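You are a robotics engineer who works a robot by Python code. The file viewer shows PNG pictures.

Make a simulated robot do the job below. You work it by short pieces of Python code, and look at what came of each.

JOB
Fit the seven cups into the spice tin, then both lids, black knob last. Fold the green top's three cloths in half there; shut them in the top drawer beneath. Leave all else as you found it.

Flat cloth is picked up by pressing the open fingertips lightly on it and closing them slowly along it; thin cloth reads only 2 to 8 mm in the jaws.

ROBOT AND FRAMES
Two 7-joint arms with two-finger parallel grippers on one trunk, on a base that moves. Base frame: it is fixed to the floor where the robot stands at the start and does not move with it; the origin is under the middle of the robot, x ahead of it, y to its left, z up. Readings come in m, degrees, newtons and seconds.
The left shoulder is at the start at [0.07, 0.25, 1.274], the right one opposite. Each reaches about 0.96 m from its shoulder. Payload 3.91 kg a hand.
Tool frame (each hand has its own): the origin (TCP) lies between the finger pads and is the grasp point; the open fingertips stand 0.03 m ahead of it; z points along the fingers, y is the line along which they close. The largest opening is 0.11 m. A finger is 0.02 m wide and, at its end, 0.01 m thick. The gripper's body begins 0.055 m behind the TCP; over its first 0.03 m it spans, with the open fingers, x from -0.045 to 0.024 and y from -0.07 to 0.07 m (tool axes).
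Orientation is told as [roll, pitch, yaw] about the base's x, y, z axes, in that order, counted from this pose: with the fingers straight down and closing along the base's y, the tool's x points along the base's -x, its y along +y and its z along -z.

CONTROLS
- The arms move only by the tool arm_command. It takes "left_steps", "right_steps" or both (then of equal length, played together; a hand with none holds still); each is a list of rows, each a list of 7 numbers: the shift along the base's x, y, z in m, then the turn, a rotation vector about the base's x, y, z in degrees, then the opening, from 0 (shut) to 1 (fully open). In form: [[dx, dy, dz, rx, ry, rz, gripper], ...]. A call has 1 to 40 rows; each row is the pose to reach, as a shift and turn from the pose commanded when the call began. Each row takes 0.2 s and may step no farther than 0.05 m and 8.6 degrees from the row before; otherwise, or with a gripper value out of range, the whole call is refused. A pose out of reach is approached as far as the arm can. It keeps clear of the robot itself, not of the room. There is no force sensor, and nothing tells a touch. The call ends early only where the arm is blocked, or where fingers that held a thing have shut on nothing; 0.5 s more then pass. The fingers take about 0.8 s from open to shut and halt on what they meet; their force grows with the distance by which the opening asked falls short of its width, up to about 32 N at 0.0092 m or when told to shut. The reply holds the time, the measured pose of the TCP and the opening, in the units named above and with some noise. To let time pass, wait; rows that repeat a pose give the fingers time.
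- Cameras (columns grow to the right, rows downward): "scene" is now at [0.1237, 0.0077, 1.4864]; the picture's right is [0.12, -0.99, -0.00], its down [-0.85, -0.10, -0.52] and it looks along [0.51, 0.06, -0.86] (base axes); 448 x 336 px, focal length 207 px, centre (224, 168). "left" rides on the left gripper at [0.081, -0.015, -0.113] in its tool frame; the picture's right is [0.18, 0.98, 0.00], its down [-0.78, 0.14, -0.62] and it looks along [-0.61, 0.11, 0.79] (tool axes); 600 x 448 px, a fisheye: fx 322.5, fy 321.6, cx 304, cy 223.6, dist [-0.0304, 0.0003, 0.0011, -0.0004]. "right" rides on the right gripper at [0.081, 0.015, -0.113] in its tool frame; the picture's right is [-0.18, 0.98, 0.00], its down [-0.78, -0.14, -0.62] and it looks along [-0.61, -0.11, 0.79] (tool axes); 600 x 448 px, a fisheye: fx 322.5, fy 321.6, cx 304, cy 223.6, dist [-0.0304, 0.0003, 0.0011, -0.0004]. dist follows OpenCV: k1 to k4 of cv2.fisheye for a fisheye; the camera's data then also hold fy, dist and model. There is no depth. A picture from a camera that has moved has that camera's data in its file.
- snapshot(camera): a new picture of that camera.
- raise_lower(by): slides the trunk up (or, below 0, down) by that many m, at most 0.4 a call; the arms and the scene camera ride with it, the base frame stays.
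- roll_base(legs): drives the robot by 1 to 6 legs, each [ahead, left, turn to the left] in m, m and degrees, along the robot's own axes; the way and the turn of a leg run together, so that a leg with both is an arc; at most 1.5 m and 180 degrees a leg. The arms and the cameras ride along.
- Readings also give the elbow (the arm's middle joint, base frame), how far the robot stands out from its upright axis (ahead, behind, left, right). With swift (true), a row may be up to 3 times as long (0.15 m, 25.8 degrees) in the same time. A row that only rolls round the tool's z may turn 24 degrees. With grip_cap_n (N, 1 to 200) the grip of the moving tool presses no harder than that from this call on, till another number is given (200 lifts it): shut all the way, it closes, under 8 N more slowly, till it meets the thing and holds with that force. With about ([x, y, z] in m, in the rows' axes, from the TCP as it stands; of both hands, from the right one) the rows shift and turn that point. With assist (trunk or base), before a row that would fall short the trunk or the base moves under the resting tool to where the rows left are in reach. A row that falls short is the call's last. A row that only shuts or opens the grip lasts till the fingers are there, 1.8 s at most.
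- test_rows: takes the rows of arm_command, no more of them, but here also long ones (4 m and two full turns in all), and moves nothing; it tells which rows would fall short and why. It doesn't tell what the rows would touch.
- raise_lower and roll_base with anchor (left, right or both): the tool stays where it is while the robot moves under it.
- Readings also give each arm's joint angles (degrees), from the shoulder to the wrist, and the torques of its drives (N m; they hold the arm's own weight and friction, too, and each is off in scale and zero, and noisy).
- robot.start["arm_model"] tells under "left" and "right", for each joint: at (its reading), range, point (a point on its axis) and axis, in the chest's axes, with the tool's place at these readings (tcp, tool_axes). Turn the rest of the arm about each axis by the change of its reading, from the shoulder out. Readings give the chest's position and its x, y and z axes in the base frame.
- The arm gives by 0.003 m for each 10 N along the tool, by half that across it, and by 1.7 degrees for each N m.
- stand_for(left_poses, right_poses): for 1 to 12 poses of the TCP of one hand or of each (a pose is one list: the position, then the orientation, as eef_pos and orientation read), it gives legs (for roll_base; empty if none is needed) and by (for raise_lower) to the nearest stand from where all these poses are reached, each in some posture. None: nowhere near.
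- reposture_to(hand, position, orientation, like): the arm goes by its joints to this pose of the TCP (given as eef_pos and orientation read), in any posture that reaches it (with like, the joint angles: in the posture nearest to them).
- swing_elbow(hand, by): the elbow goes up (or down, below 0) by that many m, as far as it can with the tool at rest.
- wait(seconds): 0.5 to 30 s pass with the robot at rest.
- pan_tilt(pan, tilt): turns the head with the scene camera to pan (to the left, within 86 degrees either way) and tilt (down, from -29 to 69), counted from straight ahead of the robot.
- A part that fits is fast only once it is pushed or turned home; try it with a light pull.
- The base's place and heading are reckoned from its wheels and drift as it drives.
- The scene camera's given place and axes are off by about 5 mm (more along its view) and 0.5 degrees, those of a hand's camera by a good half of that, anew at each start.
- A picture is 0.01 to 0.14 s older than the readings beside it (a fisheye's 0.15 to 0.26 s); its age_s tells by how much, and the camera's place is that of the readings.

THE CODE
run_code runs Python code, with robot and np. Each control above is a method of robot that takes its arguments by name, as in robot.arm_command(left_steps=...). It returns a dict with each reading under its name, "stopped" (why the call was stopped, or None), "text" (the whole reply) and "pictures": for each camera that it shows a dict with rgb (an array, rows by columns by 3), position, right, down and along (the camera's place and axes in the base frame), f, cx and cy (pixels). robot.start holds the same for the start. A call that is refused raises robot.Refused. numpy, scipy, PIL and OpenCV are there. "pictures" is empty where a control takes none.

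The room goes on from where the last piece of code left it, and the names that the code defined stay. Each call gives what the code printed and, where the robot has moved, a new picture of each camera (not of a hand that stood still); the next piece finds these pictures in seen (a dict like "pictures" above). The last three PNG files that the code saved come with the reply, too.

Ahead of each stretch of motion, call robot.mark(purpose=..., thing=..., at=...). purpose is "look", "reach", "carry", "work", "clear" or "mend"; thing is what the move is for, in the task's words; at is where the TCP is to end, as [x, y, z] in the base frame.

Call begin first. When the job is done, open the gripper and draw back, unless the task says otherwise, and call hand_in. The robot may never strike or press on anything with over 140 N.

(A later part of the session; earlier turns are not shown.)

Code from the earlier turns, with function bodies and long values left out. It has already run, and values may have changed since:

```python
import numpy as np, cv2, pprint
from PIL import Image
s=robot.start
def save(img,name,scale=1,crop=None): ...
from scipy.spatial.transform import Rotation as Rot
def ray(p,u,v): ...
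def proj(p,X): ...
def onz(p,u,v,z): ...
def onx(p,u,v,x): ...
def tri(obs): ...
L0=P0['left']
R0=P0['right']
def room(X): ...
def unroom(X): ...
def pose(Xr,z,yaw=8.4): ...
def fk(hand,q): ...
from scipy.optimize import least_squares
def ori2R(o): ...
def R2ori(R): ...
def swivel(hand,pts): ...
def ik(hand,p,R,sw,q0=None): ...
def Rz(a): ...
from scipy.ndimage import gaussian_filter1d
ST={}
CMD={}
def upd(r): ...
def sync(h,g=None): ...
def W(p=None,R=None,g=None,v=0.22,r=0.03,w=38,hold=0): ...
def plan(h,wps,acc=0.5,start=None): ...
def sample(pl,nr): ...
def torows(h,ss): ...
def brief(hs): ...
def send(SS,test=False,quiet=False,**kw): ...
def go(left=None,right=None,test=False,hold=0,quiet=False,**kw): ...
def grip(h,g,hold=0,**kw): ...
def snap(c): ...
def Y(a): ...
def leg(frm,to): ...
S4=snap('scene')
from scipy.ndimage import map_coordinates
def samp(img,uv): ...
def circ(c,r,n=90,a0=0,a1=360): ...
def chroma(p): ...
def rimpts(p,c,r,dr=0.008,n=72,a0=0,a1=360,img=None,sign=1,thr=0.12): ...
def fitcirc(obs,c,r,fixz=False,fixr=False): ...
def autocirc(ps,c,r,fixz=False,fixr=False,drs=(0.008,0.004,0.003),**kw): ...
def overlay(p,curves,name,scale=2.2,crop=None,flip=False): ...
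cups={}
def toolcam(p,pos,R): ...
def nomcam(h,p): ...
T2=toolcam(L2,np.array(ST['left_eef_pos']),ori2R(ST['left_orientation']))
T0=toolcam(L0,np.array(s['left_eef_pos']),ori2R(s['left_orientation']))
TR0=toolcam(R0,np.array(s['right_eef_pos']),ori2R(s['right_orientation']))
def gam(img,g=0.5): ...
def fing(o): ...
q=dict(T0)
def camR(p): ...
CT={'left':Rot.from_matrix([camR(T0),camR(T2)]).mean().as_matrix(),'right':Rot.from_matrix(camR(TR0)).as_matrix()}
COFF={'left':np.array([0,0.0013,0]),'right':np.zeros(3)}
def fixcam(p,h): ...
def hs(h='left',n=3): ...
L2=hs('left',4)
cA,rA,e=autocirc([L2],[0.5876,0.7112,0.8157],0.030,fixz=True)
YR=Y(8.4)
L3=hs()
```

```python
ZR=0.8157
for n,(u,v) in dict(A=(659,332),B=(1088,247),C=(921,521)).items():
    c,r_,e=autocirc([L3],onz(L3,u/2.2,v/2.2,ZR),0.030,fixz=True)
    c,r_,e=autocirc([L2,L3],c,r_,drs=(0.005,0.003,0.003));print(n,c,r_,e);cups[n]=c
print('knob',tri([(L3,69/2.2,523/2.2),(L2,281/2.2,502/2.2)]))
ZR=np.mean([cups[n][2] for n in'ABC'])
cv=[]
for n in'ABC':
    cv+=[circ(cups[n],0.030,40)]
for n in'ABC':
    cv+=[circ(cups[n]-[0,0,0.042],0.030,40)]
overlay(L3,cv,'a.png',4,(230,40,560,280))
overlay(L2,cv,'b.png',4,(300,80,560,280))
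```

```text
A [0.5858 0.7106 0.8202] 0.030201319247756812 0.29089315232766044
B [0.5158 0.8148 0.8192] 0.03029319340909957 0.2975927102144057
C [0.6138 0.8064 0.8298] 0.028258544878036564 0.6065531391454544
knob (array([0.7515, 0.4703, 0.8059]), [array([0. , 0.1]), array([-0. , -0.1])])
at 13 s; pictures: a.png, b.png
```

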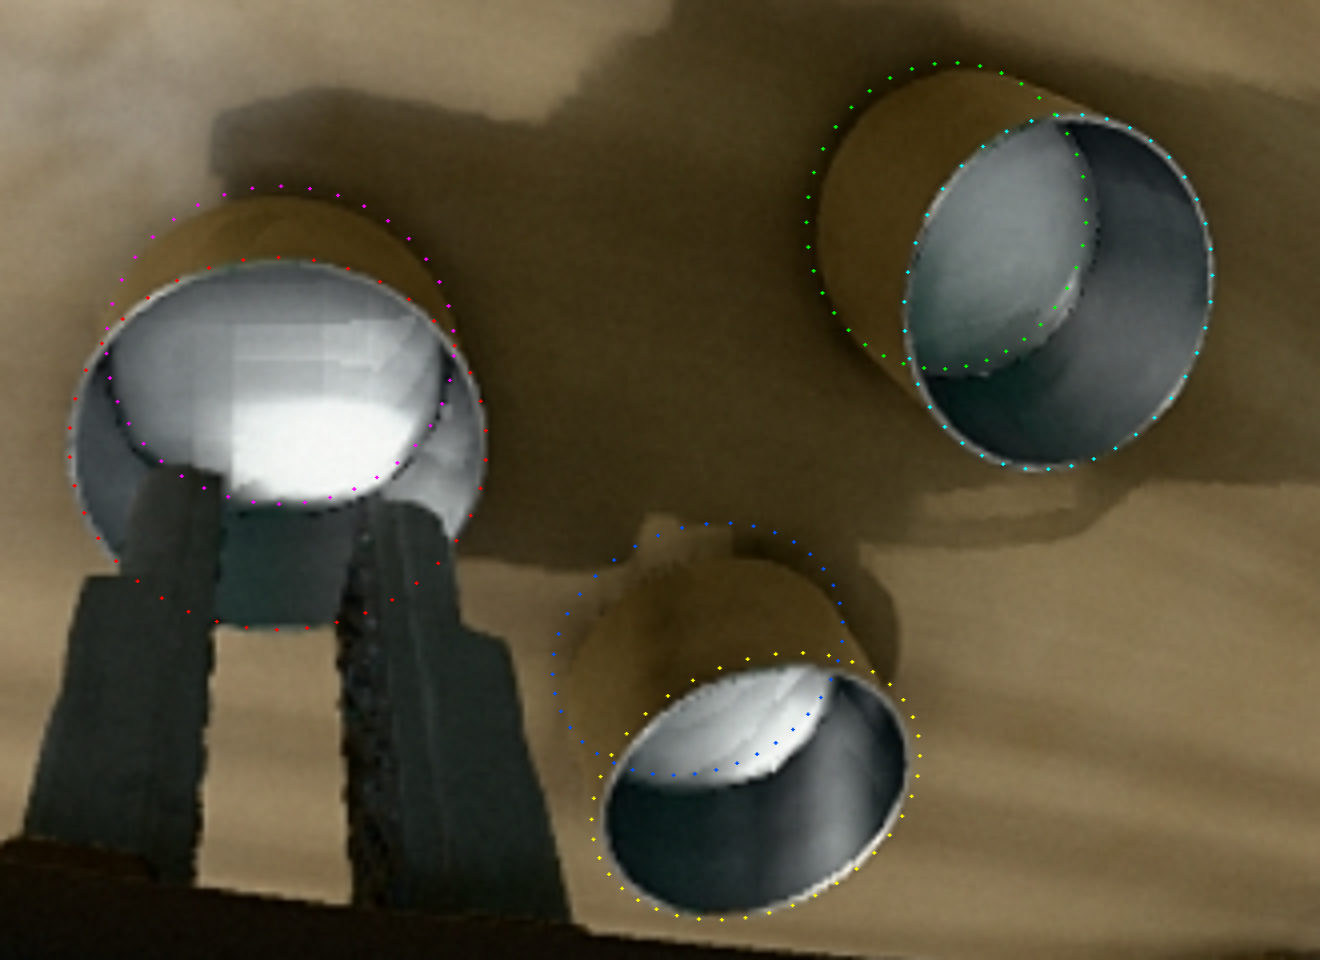

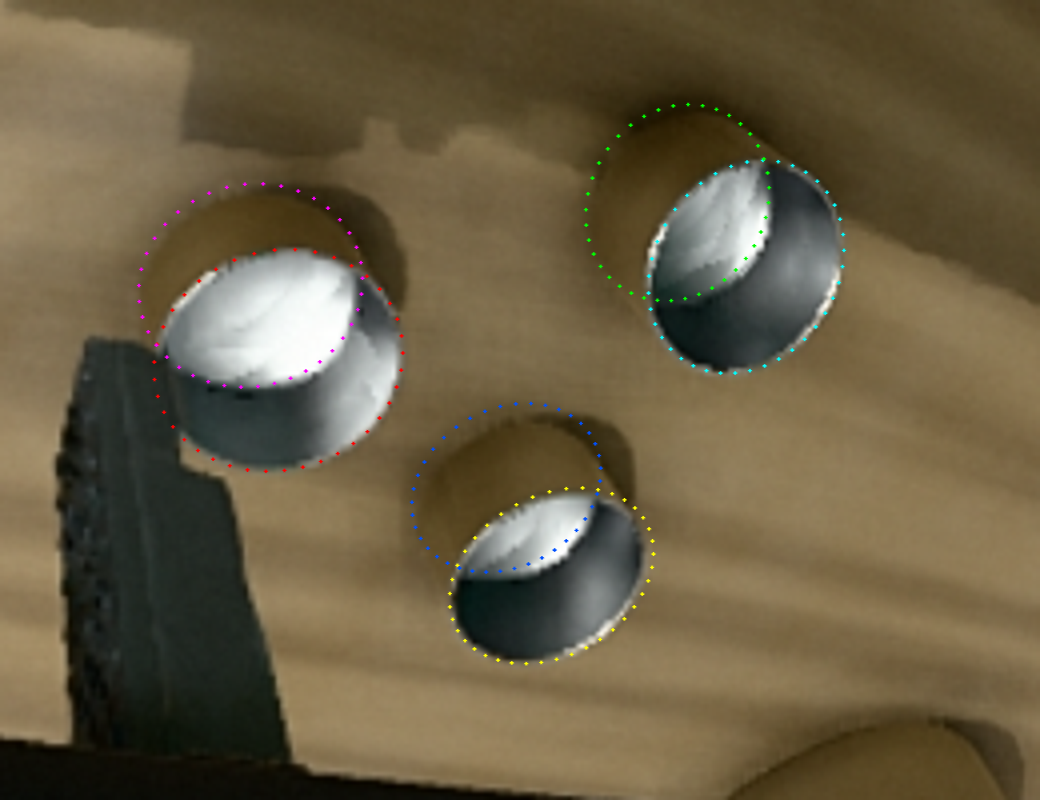

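```python
ZR=0.8197;RC=0.030
for n,(u,v) in dict(A=(659,332),B=(1088,247),C=(921,521)).items():
    c,r_,e=autocirc([L3],onz(L3,u/2.2,v/2.2,ZR),0.030,fixz=True);print(n,c,r_,e);cups[n]=c
    c,r_,e=autocirc([L2],c,0.030,fixz=True);print('  ',c,r_,e)
ZG=ZR+0.008
c=cups['A']
robot.mark(purpose='reach',thing='first cup',at=[c[0],c[1],ZG])
r=go(left=[W([c[0],c[1],0.858],v=0.12,r=0.005),W([c[0],c[1],ZG],v=0.12)],quiet=True)
r=grip('left',0.042,hold=1,grip_cap_n=12)
L4=hs();save(L4['rgb'],'a.png',4,(180,90,440,290))
```

```text
A [0.5862 0.7107 0.8197] 0.030344133930986974 0.21042586694204213
   [0.5857 0.7108 0.8197] 0.030119314043737033 0.2027328916004438
B [0.5158 0.8145 0.8197] 0.030275775699705847 0.15079881908937703
   [0.5157 0.8137 0.8197] 0.030011827678664494 0.3538527898732122
C [0.6205 0.814  0.8197] 0.03007386899237912 0.5181160982899131
   [0.6192 0.8139 0.8197] 0.029542031600483017 0.47410797523873477
left pos [0.5861, 0.7103, 0.8283] err [-0.1 -0.4  0.6] ori [0.1, 0.0, 8.4] open 0.0323 
   q [38.3, 48.4, -63.3, 107.3, 55.0, -85.4, 72.0] elbow(room) [0.5517 0.9627 1.061 ] tq [15.03, 9.68, 6.95, 4.28, -0.26, 0.13, -0.41]
t 19.4 chest [0.0582, 0.5538, 1.2734] stopped None
at 21 s; pictures: scene, left, a.png
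```

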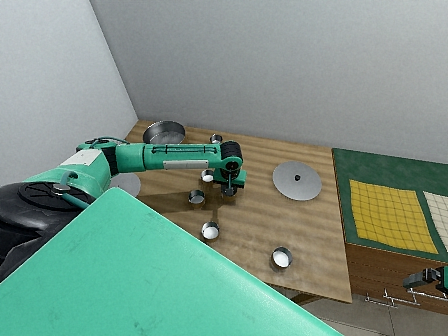

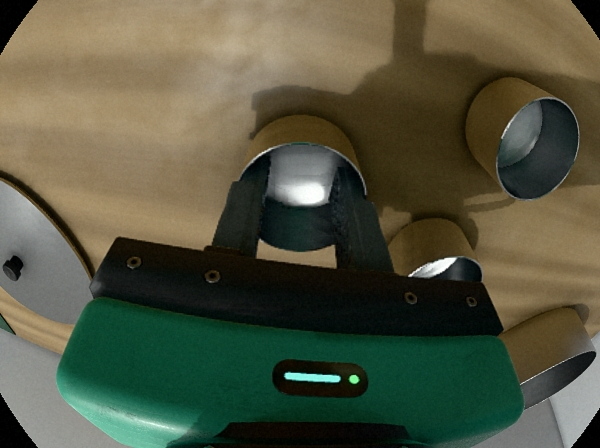

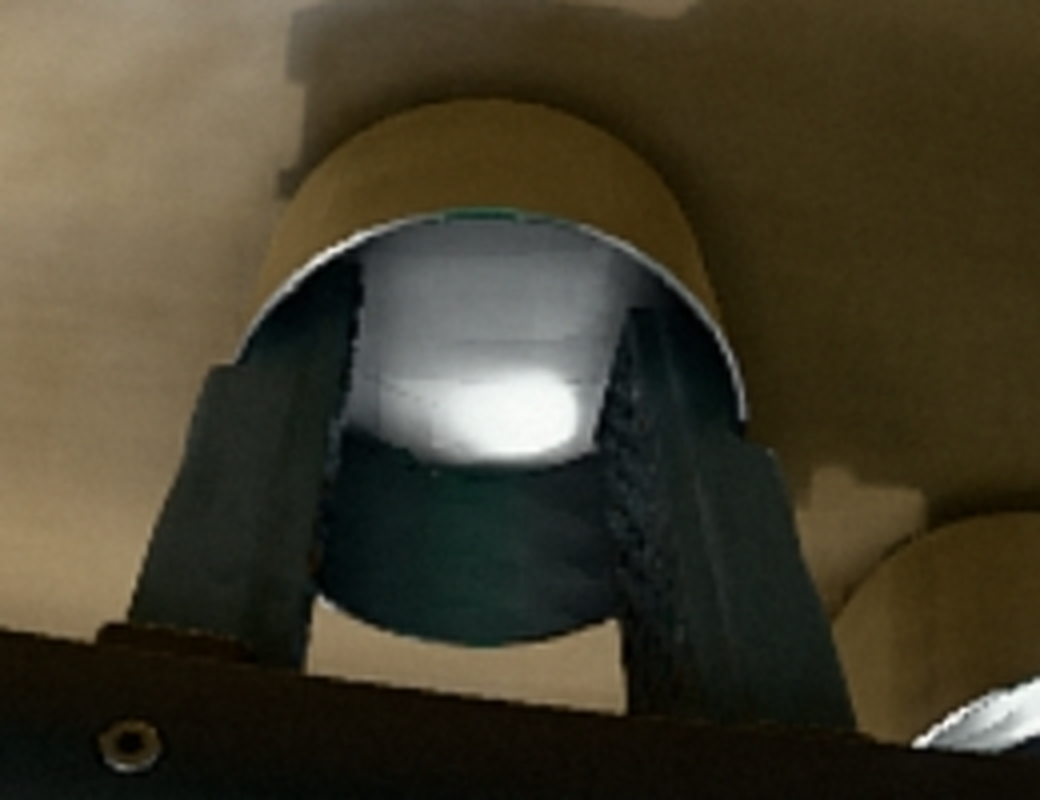

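```python
c,r_,e=autocirc([L4],cups['A'],0.030,fixz=True,drs=(0.003,0.002),a0=130,a1=245);print('held',c,r_,e,L4['Rt'].T@(c-L4['tcp']))
S5=seen['scene']
# tin rim clicks
obs=[(L3,np.array([(1120,766),(1170,735),(1220,712),(1262,703),(1281,716),(1268,750),(1220,797),(1150,840)])/2.2),
     (L2,np.array([(1098,686),(1140,658),(1190,641),(1226,643),(1234,665),(1213,708),(1170,745),(1125,770)])/2.2)]
ct,rt,e=fitcirc(obs,np.array([0.742,1.075,0.845]),0.1);print(ct,rt,e,room(ct))
for z in(0.84,0.85): print(fitcirc(obs,np.array([0.742,1.075,z]),0.1,fixz=True))
hov=np.r_[unroom([0.875,0.955]),0.945]
wp=[W([*CMD['left']['p'][:2],0.90],v=0.15,r=0.035),W(hov)]
go(left=wp,test=True)
robot.mark(purpose='carry',thing='first cup to the spice tin',at=hov.tolist())
r=go(left=wp)
L5=hs();save(L5['rgb'],'a.png',2.2)
```

```text
held [0.5868 0.7108 0.8197] 0.030617996639856364 0.143369352260386 [-0.0008  0.0003  0.0086]
[0.7395 1.0744 0.8522] 0.09505640447491492 0.32733437197254417 [0.8885 0.9549 0.8522]
(array([0.7521, 1.1062, 0.84  ]), np.float64(0.09577224820474443), np.float64(1.1239713249268362))
(array([0.7412, 1.0811, 0.85  ]), np.float64(0.09515136863401386), np.float64(0.5366077653931317))
test 13 rows: every row is in reach
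left pos [0.7264, 1.0728, 0.9447] err [ 0.3  0.2 -0.3] ori [0.0, 0.1, 8.4] open 0.0325 
   q [46.4, 70.4, -50.9, 75.0, 77.7, -83.8, 20.1] elbow(room) [0.5209 1.0632 1.1809] tq [14.28, 18.06, 8.37, 1.71, -0.42, 0.28, -0.23]
t 26.1 chest [0.0588, 0.5551, 1.2738] stopped None
at 27 s; pictures: scene, left, a.png
```

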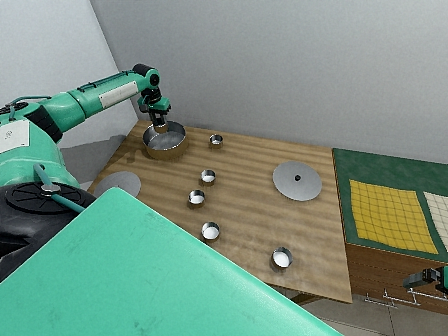

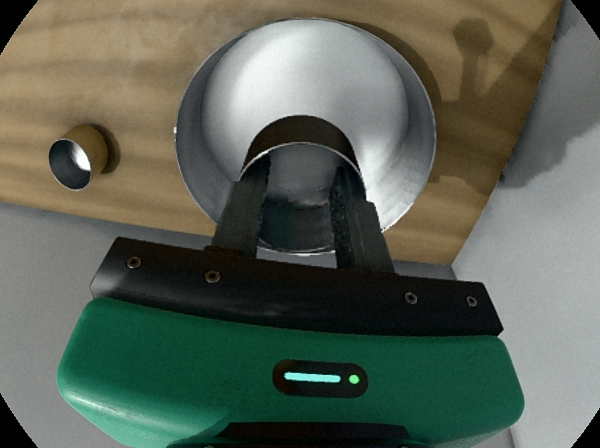

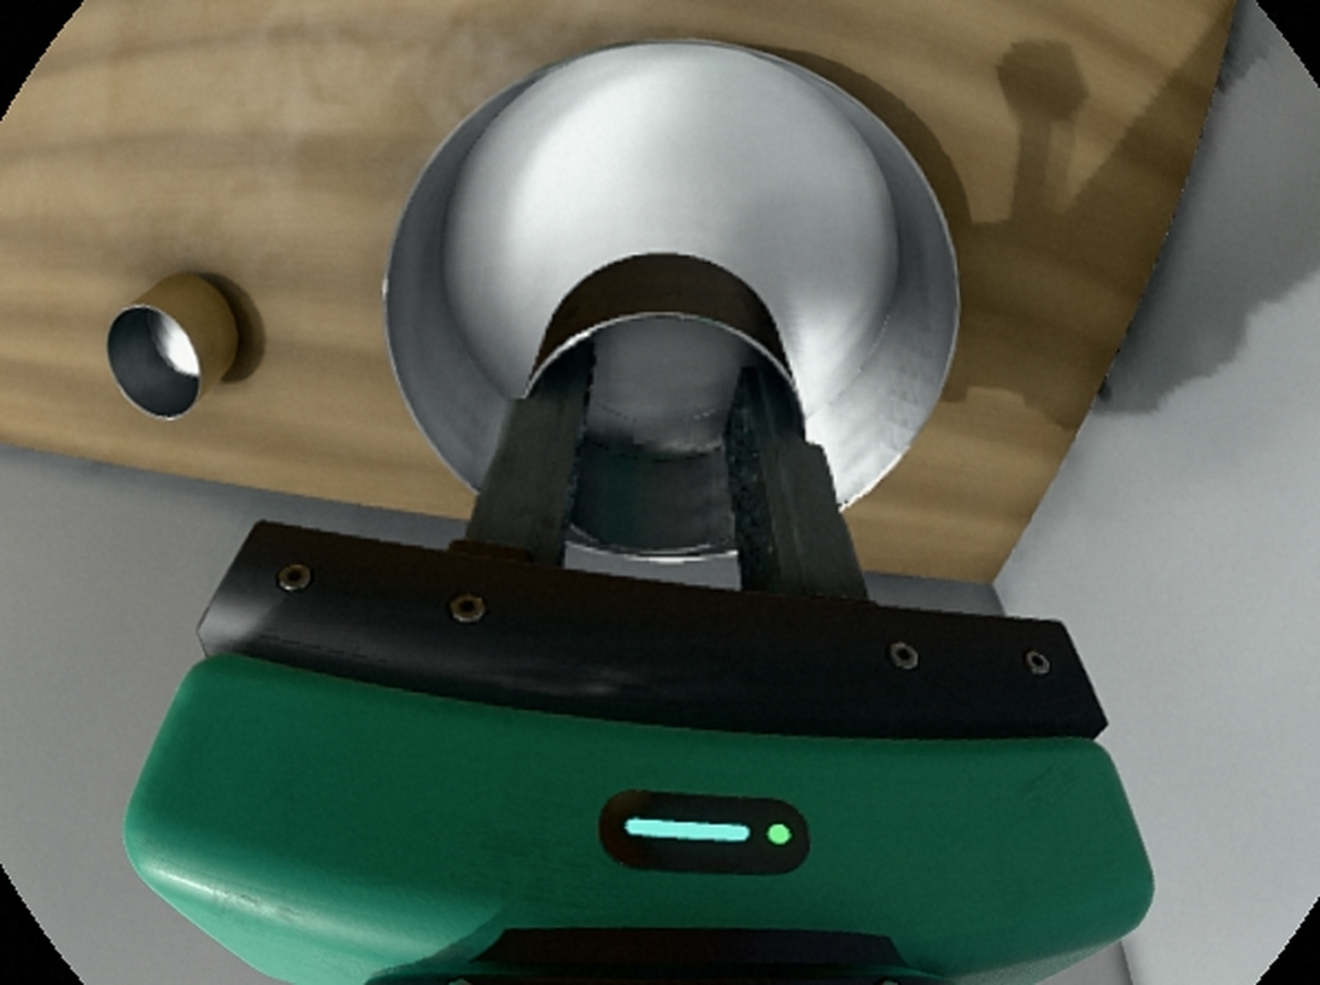

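```python
print(r['text'])
c5,r5,e=autocirc([L5],[0.7395,1.0744,0.8522],0.097,fixz=True,a0=65,a1=320);print(c5,r5,e)
o5=rimpts(L5,c5,r5,0.003,a0=65,a1=320)
print(fitcirc([(L5,o5)]+obs,c5,r5))
print('single',fitcirc([(L5,o5)],c5,r5,fixz=True))
fl=np.array([(443,250),(465,170),(520,100),(600,55),(700,45),(790,75),(860,140),(896,230),(885,310),(840,385),(455,310),(490,370)])/2.2
for z in(0.781,0.783,0.785): print('floor',fitcirc([(L5,fl)],np.r_[c5[:2],z],0.095,fixz=True))
cG,rG,e=autocirc([L5],onz(L5,154/2.2,362/2.2,ZR),0.03,fixz=True);print('far cup',cG,rG,e,room(cG));cups['G']=cG
print('corner',room(onz(L5,993/2.2,583/2.2,0.781)),room(onz(L5,1232/2.2,10/2.2,0.781)))
overlay(L5,[circ(c5,r5,90),circ(np.r_[c5[:2],0.783],r5-0.0015,90),circ(cG,0.03,30)],'a.png',3.2,(30,0,460,280))
```

```text
clock: 26.1
left_eef_pos: [0.7264, 1.0728, 0.9447]
left_orientation: [0.0, 0.1, 8.4]
left_opening: 0.0325
left_joint angles: [46.4, 70.4, -50.9, 75.0, 77.7, -83.8, 20.1]
left_joint torques: [14.28, 18.06, 8.37, 1.71, -0.42, 0.28, -0.23]
left_elbow: [0.36, 1.1279, 1.1809]
right_eef_pos: [0.4095, 0.1392, 0.9515]
right_orientation: [0.0, 0.0, -11.1]
right_opening: 0.11
right_joint angles: [18.0, 57.2, -26.6, 125.4, 61.2, -103.2, 44.5]
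right_joint torques: [10.87, 13.04, 6.89, 5.56, 0.02, -0.14, -0.18]
right_elbow: [0.0942, -0.0459, 1.0659]
left joints allow a turn about the tool's z of: [190.0, -150.0]
trunk travel left (down, up): [-0.709, 0.231]
robot x, y, heading: [0.0545, 0.5528, -11.4]
stands out: [0.6, 0.29, 0.7, 0.67]
chest position: [0.0588, 0.5551, 1.2738]
chest axes: [[0.9806, -0.196, -0.0028], [0.196, 0.9806, -0.0007], [0.0029, 0.0001, 1.0]]
head pan, tilt: [32.0, 52.0]
[0.7413 1.0812 0.8522] 0.0958561540332503 0.24071939094914738
(array([0.7424, 1.0816, 0.8498]), np.float64(0.09697286698684539), np.float64(0.262555759533878))
single (array([0.7413, 1.0812, 0.8522]), np.float64(0.09585998558827771), np.float64(0.24261823961480794))
floor (array([0.7418, 1.0816, 0.781 ]), np.float64(0.09352780310166632), np.float64(0.2221030569262134))
floor (array([0.7412, 1.0813, 0.783 ]), np.float64(0.09284865602758756), np.float64(0.22211494006346533))
floor (array([0.7405, 1.0811, 0.785 ]), np.float64(0.0921695533783691), np.float64(0.2221003683860822))
far cup [0.8279 0.8602 0.8197] 0.03053498678035245 0.37045159238965053 [0.9447 0.73   0.8197]
corner [1.04   1.1857 0.781 ] [0.6872 1.1834 0.781 ]
at 27 s; pictures: a.png
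```

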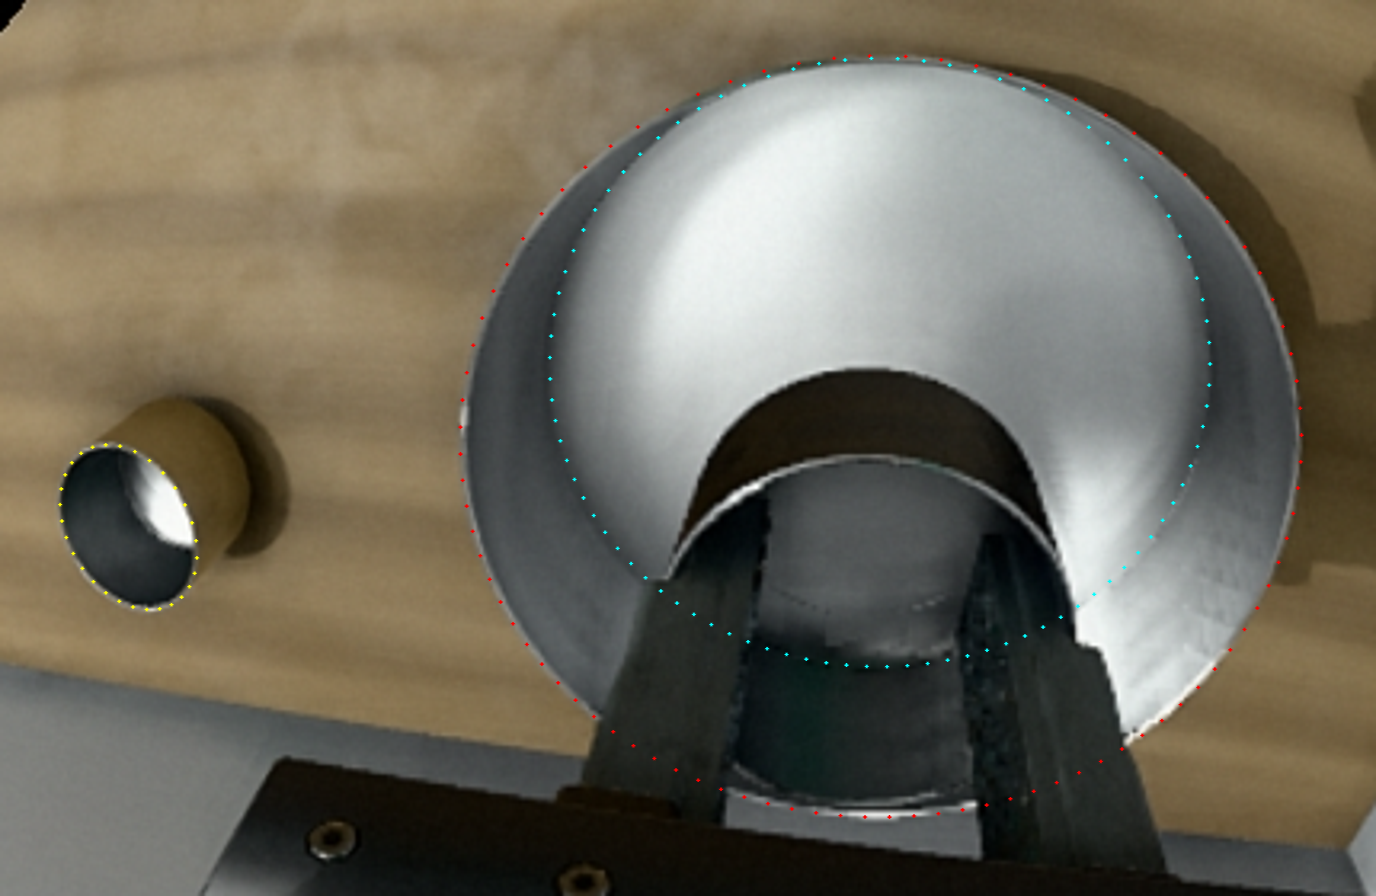

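```python
for q in ([49.8,41.0,-60.9,120.3,64.1,-104.4,88.0],[41.5,50.2,-61.7,111.6,58.7,-89.9,73.5],[38.3,48.4,-63.3,107.3,55.0,-85.4,72.0],[46.4,70.4,-50.9,75.0,77.7,-83.8,20.1]):
    print(swivel('left',fk('left',q)[2]))
robot.mark(purpose='carry',thing='first cup to the spice tin (elbow clear of the wall)',at=hov.tolist())
r=upd(robot.swing_elbow(hand='left',by=-0.10));brief(['left'])
print(swivel('left',fk('left',ST['left_joint angles'])[2]))
L6=hs()
ZT=0.8522
c6,r6,e=autocirc([L6],c5,r5,fixz=True,a0=65,a1=320,drs=(0.005,0.003));print(c6,r6,e)
```

```text
64.98938580751555
72.75647931915289
73.04347037976336
84.16279570057333
left pos [0.7266, 1.0731, 0.9443] err [ 0.5  0.5 -0.7] ori [0.0, 0.1, 8.5] open 0.0325 
   q [27.6, 56.3, -11.2, 74.8, 55.5, -99.8, 13.1] elbow(room) [0.5118 1.0231 1.084 ] tq [16.12, 20.26, 7.9, 5.64, -0.23, 0.2, -0.27]
t 29.6 chest [0.0587, 0.5549, 1.2742] stopped None
56.28866944784356
[0.7415 1.0816 0.8522] 0.09606606026505306 0.2395648965198684
at 31 s; pictures: scene
```

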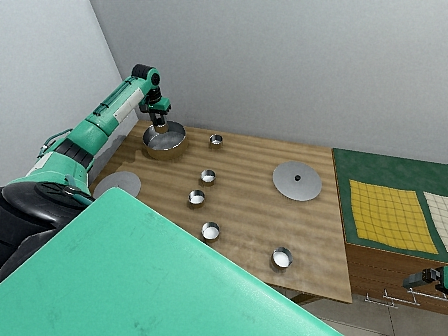

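```python
TIN=c6.copy();RR=0.0625;HOFF=np.r_[unroom([0.0004,0.0003]),0];ZP=0.8295
def slot(a,rad=None):
    rad=RR if rad is None else rad
    return np.r_[TIN[:2]+unroom([rad*np.cos(np.radians(a)),rad*np.sin(np.radians(a))]),0]-HOFF
def Z(p,z): return np.array([p[0],p[1],z])
p=slot(30)
wp=[W(Z(slot(30,0.056),0.905),r=0.012,v=0.15),W(Z(p,0.872),v=0.12,r=0.008),W(Z(p,ZP),v=0.07)]
go(left=wp,test=True)
robot.mark(purpose='carry',thing='first cup into the spice tin',at=Z(p,ZP).tolist())
r=go(left=wp)
L7=hs()
overlay(L7,[circ(TIN,0.096,120),circ(Z(TIN,0.783),0.093,120),circ(Z(p+HOFF,0.8215),0.030,40)],'a.png',2.2)
```

```text
test 8 rows: every row is in reach
left pos [0.7911, 1.1205, 0.8326] err [1.  0.4 3.1] ori [0.0, 0.0, 8.5] open 0.0325 
   q [44.5, 45.0, -19.8, 36.1, 45.9, -83.0, -5.9] elbow(room) [0.5818 0.9422 1.083 ] tq [16.25, 13.11, 2.45, 3.74, -0.16, -0.08, -0.19]
t 35.2 chest [0.058, 0.5538, 1.2743] stopped None
at 37 s; pictures: scene, left, a.png
```

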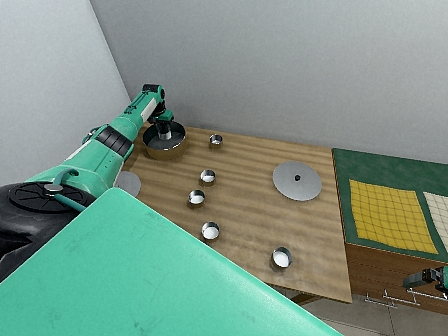

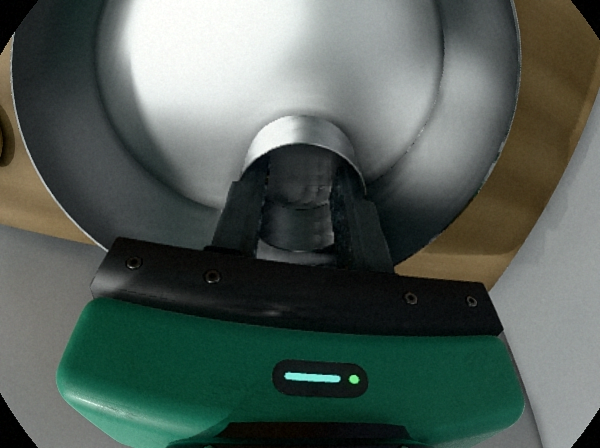

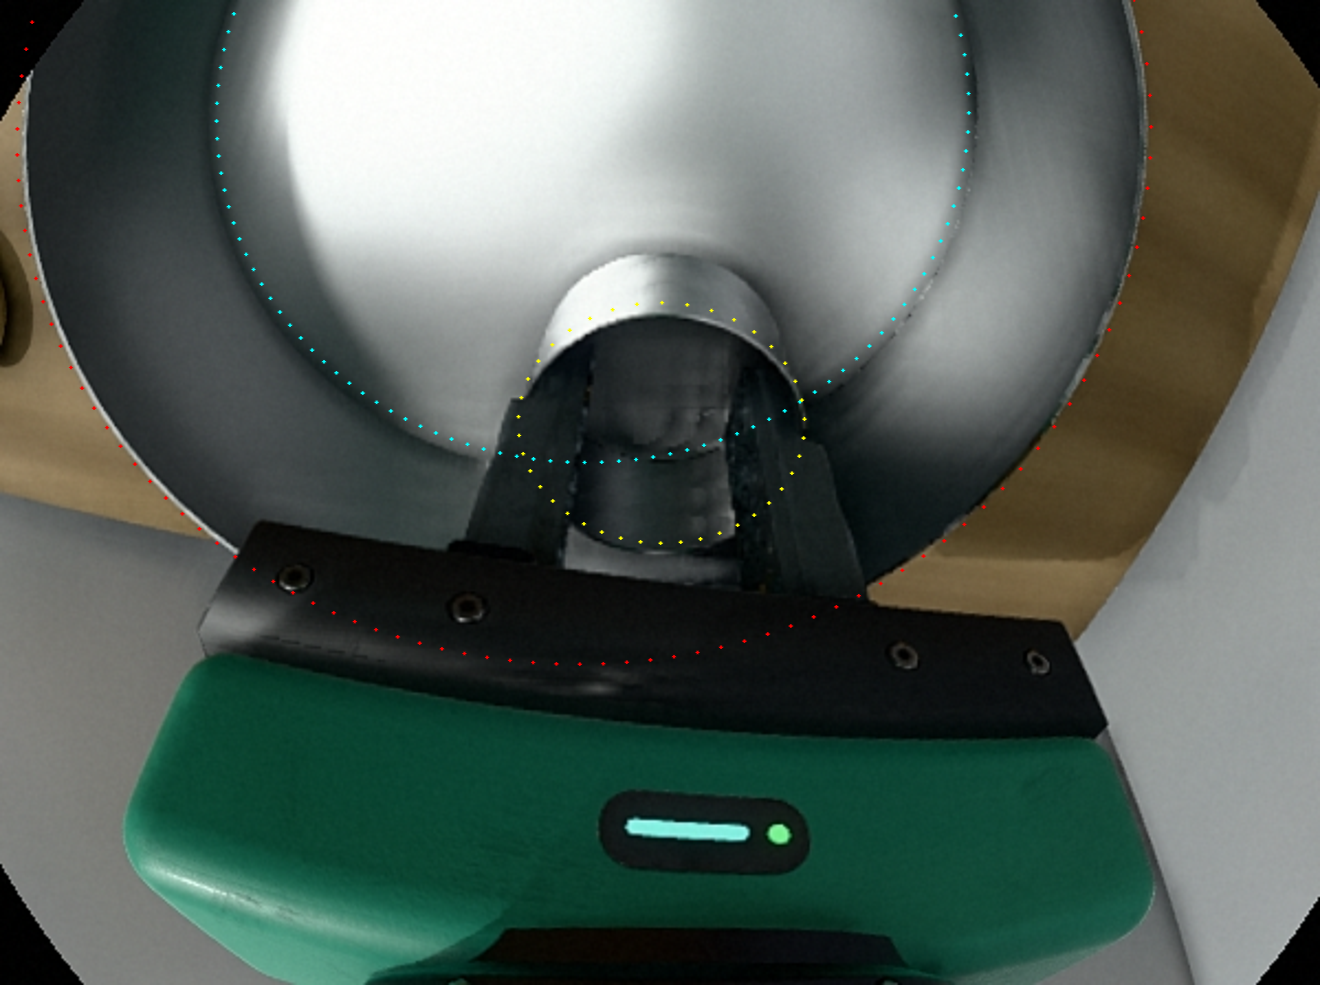

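```python
o6=rimpts(L6,c6,r6,0.003,a0=65,a1=320)
o7=np.vstack([rimpts(L7,TIN,0.096,0.003,a0=60,a1=110,n=25),rimpts(L7,TIN,0.096,0.003,a0=-85,a1=-20,n=25)])
print('tin 2 views',fitcirc([(L6,o6),(L7,o7)],TIN,0.096), fitcirc([(L7,o7)],TIN,0.096,fixz=True))
ZP=0.832
def release_to(c,zh=0.875,name='next cup'):
    p=CMD['left']['p'].copy()
    robot.mark(purpose='clear',thing='cup in the spice tin',at=Z(p,0.90).tolist())
    grip('left',0.022,quiet=True)
    robot.mark(purpose='reach',thing=name,at=Z(c,zh).tolist())
    d=Z(c,0)-Z(p,0);d/=np.linalg.norm(d)
    return go(left=[W(Z(p,0.905),v=0.15,r=0.03,g=0.02),W(Z(Z(c,0)-0.03*d,0.90),r=0.03,g=0.016),W(Z(c,zh))])
r=release_to(cups['G'],name='second cup')
print('swivel',swivel('left',fk('left',ST['left_joint angles'])[2]))
def findcup(c,name='a.png'):
    global LL
    LL=hs();c2,r_,e=autocirc([LL],Z(c,ZR),0.0302,fixz=True,drs=(0.009,0.004,0.003))
    print('cup',c2,r_,e,'shift mm',(c2-Z(c,ZR))*1000);overlay(LL,[circ(c2,r_,40)],name,2);return c2
cG=findcup(cups['G'])
```

```text
tin 2 views (array([0.7423, 1.0817, 0.8506]), np.float64(0.09678793724366644), np.float64(0.30914329642795474)) (array([0.7427, 1.0814, 0.8522]), np.float64(0.09422541012917655), np.float64(0.32616311115490226))
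left pos [0.8285, 0.8597, 0.8751] err [ 0.6 -0.5  0.1] ori [-0.2, 0.1, 8.5] open 0.0162 
   q [45.0, 32.1, -25.5, 59.5, 40.5, -96.0, 22.4] elbow(room) [0.5957 0.8593 1.0429] tq [23.12, 10.62, 5.4, 6.74, -0.07, 0.28, -0.31]
t 40.6 chest [0.0593, 0.5542, 1.2736] stopped None
swivel 42.3265127038824
cup [0.8263 0.8633 0.8197] 0.030325728714074126 0.188773872636597 shift mm [-1.5415  3.139   0.    ]
at 41 s; pictures: scene, left, a.png
```

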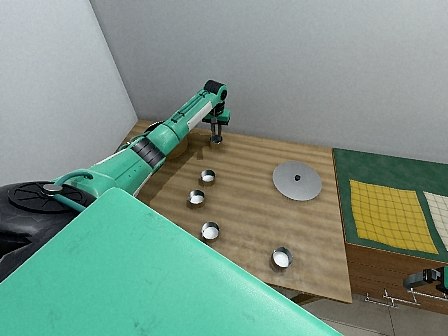

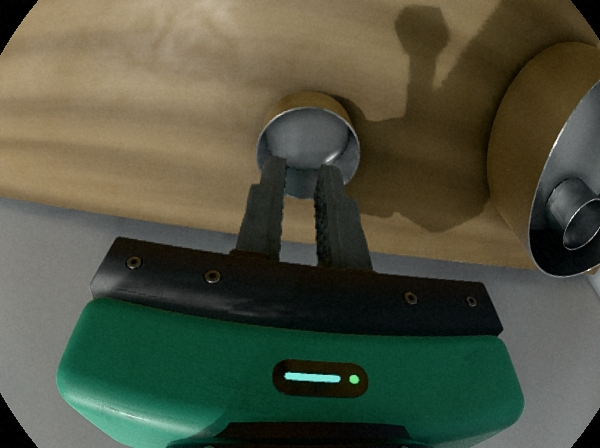

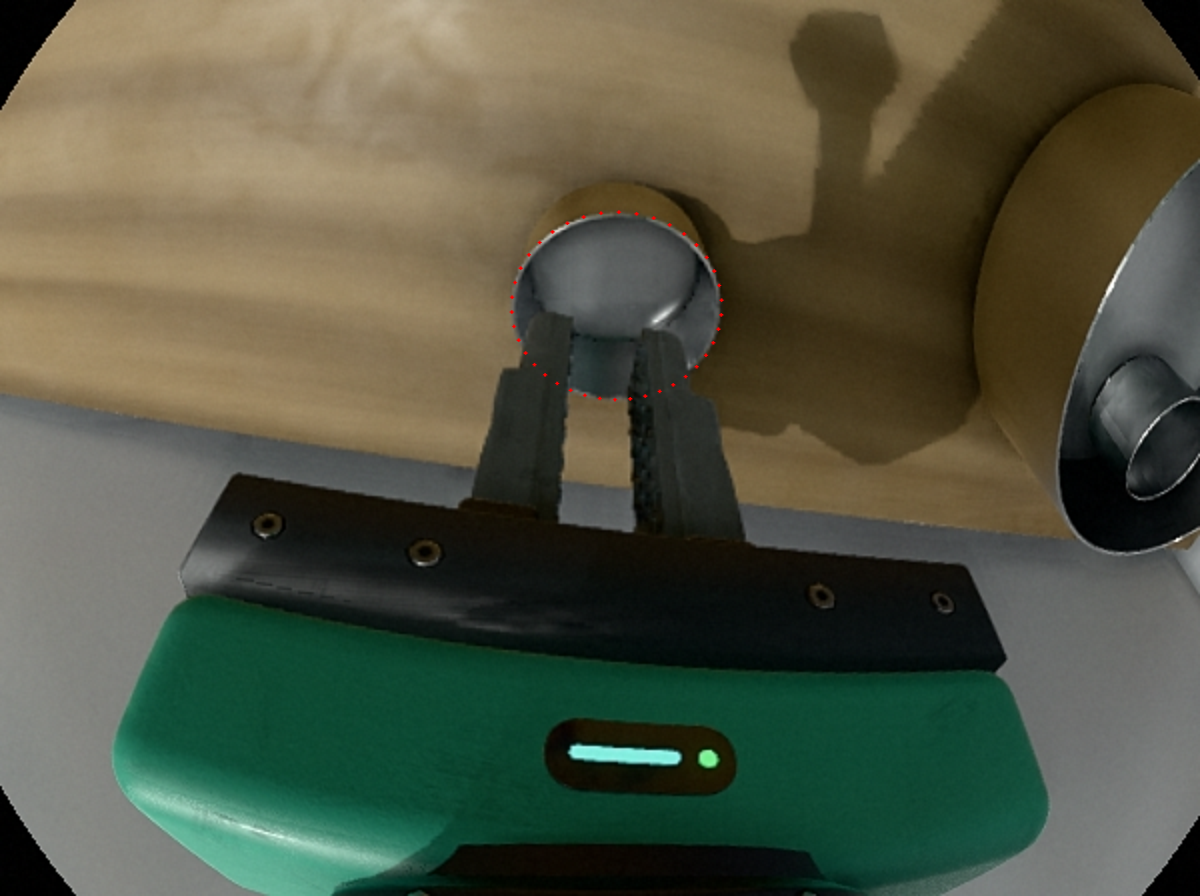

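```python
ZT=0.851;RT=0.0965;TIN=np.array([0.7421,1.0816,ZT])
def pick(c,name):
    robot.mark(purpose='reach',thing=name,at=Z(c,ZG).tolist())
    go(left=[W(Z(c,0.858),v=0.12,r=0.005),W(Z(c,ZG),v=0.12)],quiet=True)
    grip('left',0.042,hold=1,quiet=True,grip_cap_n=12);print('grip',ST['left_opening'],ST['left_eef_pos'])
    assert 0.029<ST['left_opening']<0.036
def carry(a,name,rad=0.057,zh=0.915,via=None):
    p=CMD['left']['p'].copy();h=Z(slot(a,rad),zh)
    wp=(via or [W(Z(p,0.918),v=0.15,r=0.03)])+[W(h)]
    t=go(left=wp,test=True);assert 'every row' in t['text']
    robot.mark(purpose='carry',thing=name+' to the spice tin',at=h.tolist())
    go(left=wp);print('swivel',swivel('left',fk('left',ST['left_joint angles'])[2]))
def gray(p): return p['rgb'].astype(float).mean(2)/255
def ridgepts(p,c,r,dr=0.003,n=72):
    img=gray(p);out=[];rr=np.linspace(r-dr,r+dr,49)
    for a in np.radians(np.linspace(0,360,n,endpoint=False)):
        X=np.array(c)+rr[:,None]*np.array([np.cos(a),np.sin(a),0]);uv=proj(p,X)
        if uv.min()<1 or uv[:,0].max()>599 or uv[:,1].max()>447: continue
        pl=np.linalg.norm(uv[-1]-uv[0])/48;g=-gaussian_filter1d(samp(img,uv),max(0.7/pl,1),order=2)/pl**2;k=np.argmax(g[3:-3])+3
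        if g[k]>0.04 and not hidden(uv[k]): out.append(uv[k])
    return np.array(out).reshape(-1,2)
MASK=np.array([(0,448),(55,380),(88,285),(115,234),(200,242),(228,180),(250,125),(300,110),(352,128),(380,200),(400,272),(490,278),(508,335),(530,400),(520,448)],np.float32)
def hidden(q): return cv2.pointPolygonTest(MASK,(float(q[0]),float(q[1])),False)>=0
placed={30:slot(30)+HOFF}
def looktin(extra=()):
    global LL,TINm
    LL=hs();c=TIN.copy()
    for dr in(0.005,0.003):
        o=np.array([q for q in rimpts(LL,c,RT,dr,n=120) if not hidden(q) and np.hypot(q[0]-304,q[1]-224)<325]);c,r_,e=fitcirc([(LL,o)],c,RT,fixz=True)
    print('tin',c,r_,e,len(o),'shift(room) mm',room(c-TIN)*1000);TINm=c;cv=[circ(c,r_,120)]
    for a,pc in placed.items():
        cc=Z(pc,0.8235)
        try:
            for dr in(0.004,0.0025):
                o=ridgepts(LL,cc,0.0297,dr);cc,rr_,e=fitcirc([(LL,o)],cc,0.0297,fixz=True,fixr=True)
            d=room(cc-c);print(' cup',a,'n',len(o),'e %.2f'%e,'rad %.4f ang %.1f'%(np.hypot(*d[:2]),np.degrees(np.arctan2(d[1],d[0]))),'vs planned mm',room(cc-Z(pc,0.8235))[:2]*1000)
        except Exception as ex: print(' cup',a,'unseen')
        cv.append(circ(cc,0.0297,24))
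    overlay(LL,cv+list(extra),'a.png',3,(80,0,530,300))
pick(cG,'second cup');carry(-30,'second cup');looktin()
```

```text
grip 0.0319 [0.8263, 0.8632, 0.8273]
test 9 rows: every row is in reach
left pos [0.7956, 1.0612, 0.9151] err [0.9 0.9 0.1] ori [-0.1, 0.0, 8.4] open 0.0322 
   q [41.7, 47.1, -17.4, 56.4, 46.6, -96.2, 6.0] elbow(room) [0.5702 0.9581 1.08  ] tq [19.43, 15.07, 5.04, 6.66, -0.34, 0.18, -0.17]
t 49.7 chest [0.0591, 0.5548, 1.2731] stopped None
swivel 47.803755170637224
tin [0.7416 1.0817 0.851 ] 0.09597172165940634 0.09620033672052059 60 shift(room) mm [-0.4939  0.1572  0.    ]
 cup 30 n 45 e 0.30 rad 0.0616 ang 30.2 vs planned mm [-1.3655 -0.121 ]
at 51 s; pictures: scene, left, a.png
```

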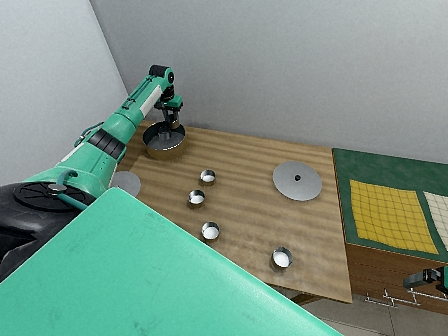

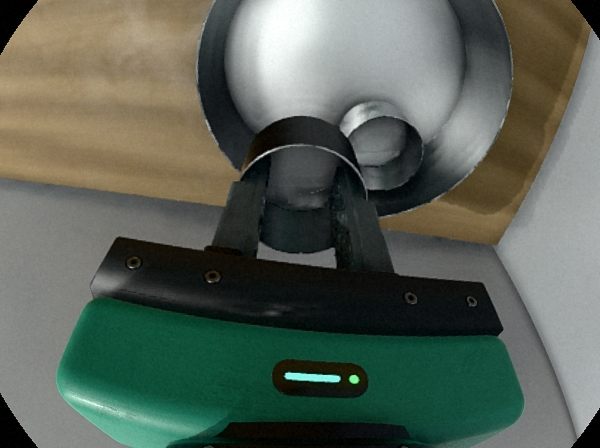

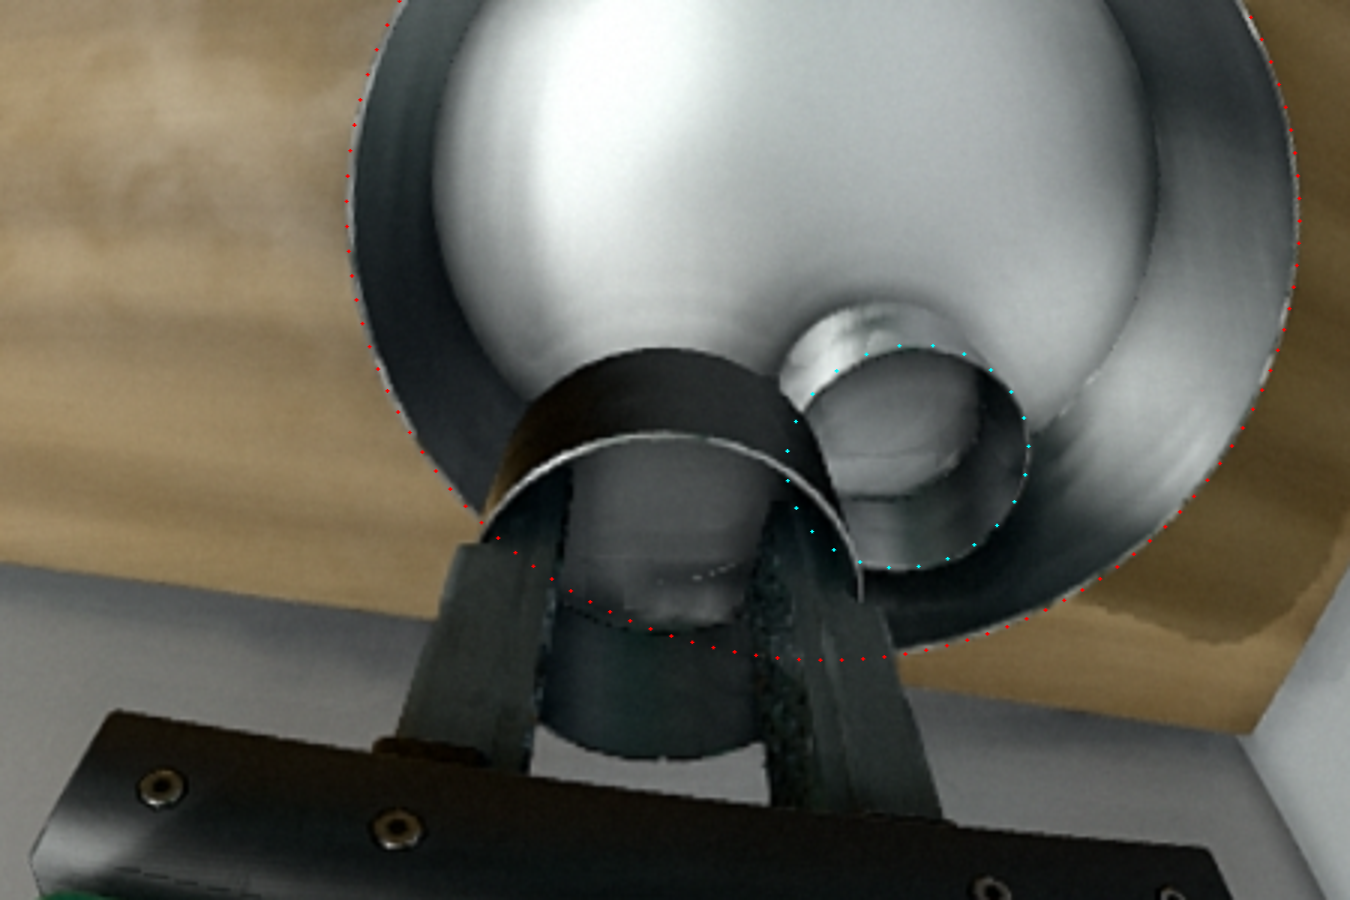

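```python
def place(a,name,p=None,zp=None):
    p=slot(a) if p is None else p
    zp=ZP if zp is None else zp
    robot.mark(purpose='carry',thing=name+' into the spice tin',at=Z(p,zp).tolist())
    c=CMD['left']['p']
    go(left=[W(Z(c+0.25*(p-c),0.895),v=0.12,r=0.005),W(Z(p,0.879),v=0.08,r=0.003),W(Z(p,zp),v=0.06)])
    placed[a]=p+HOFF
    dz=ST['left_eef_pos'][2]-zp
    assert dz<0.004 and not ST['stopped'],dz
def fetch(c,name,zt=0.905):
    p=CMD['left']['p'].copy()
    robot.mark(purpose='clear',thing='cup in the spice tin',at=Z(p,zt).tolist())
    grip('left',0.022,quiet=True)
    robot.mark(purpose='reach',thing=name,at=Z(c,ZG).tolist())
    go(left=[W(Z(p,zt+0.005),v=0.15,r=0.03,g=0.02),W(Z(c,zt-0.005),r=0.035,g=0.016),W(Z(c,ZG),v=0.12)],quiet=True)
    grip('left',0.042,hold=1,quiet=True,grip_cap_n=12);print('grip',ST['left_opening'],ST['left_eef_pos'],'swivel',swivel('left',fk('left',ST['left_joint angles'])[2]))
    assert 0.029<ST['left_opening']<0.036
place(-30,'second cup')
fetch(cups['C'],'third cup');LC=hs();save(LC['rgb'],'b.png',1.5)
carry(90,'third cup');looktin()
```

```text
left pos [0.8003, 1.058, 0.8317] err [ 0.4 -0.2 -0.3] ori [-0.1, 0.0, 8.4] open 0.0322 
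   q [41.2, 42.4, -18.8, 45.6, 44.1, -86.4, 2.2] elbow(room) [0.5742 0.9311 1.061 ] tq [20.28, 16.23, 4.65, 6.66, -0.25, 0.06, -0.21]
t 53.6 chest [0.059, 0.5548, 1.2731] stopped None
grip 0.032 [0.6207, 0.8134, 0.8277] swivel 56.97833005369065
test 12 rows: every row is in reach
left pos [0.7338, 1.1382, 0.9147] err [ 0.4  0.6 -0.3] ori [-0.2, 0.1, 8.3] open 0.0322 
   q [32.3, 60.3, -20.6, 62.1, 61.3, -90.9, 5.0] elbow(room) [0.5187 1.0343 1.1102] tq [14.97, 21.14, 7.26, 4.31, -0.24, 0.33, -0.24]
t 68.2 chest [0.0586, 0.5553, 1.2726] stopped None
swivel 64.34428189194925
tin [0.7428 1.0821 0.851 ] 0.09699854091813749 0.30337981757967136 60 shift(room) mm [0.7892 0.4028 0.    ]
 cup 30 n 14 e 0.16 rad 0.0612 ang 30.2 vs planned mm [-0.4983 -0.0614]
 cup -30 n 68 e 0.26 rad 0.0641 ang -31.2 vs planned mm [ 1.5046 -1.6211]
at 70 s; pictures: scene, left, b.png, a.png
```

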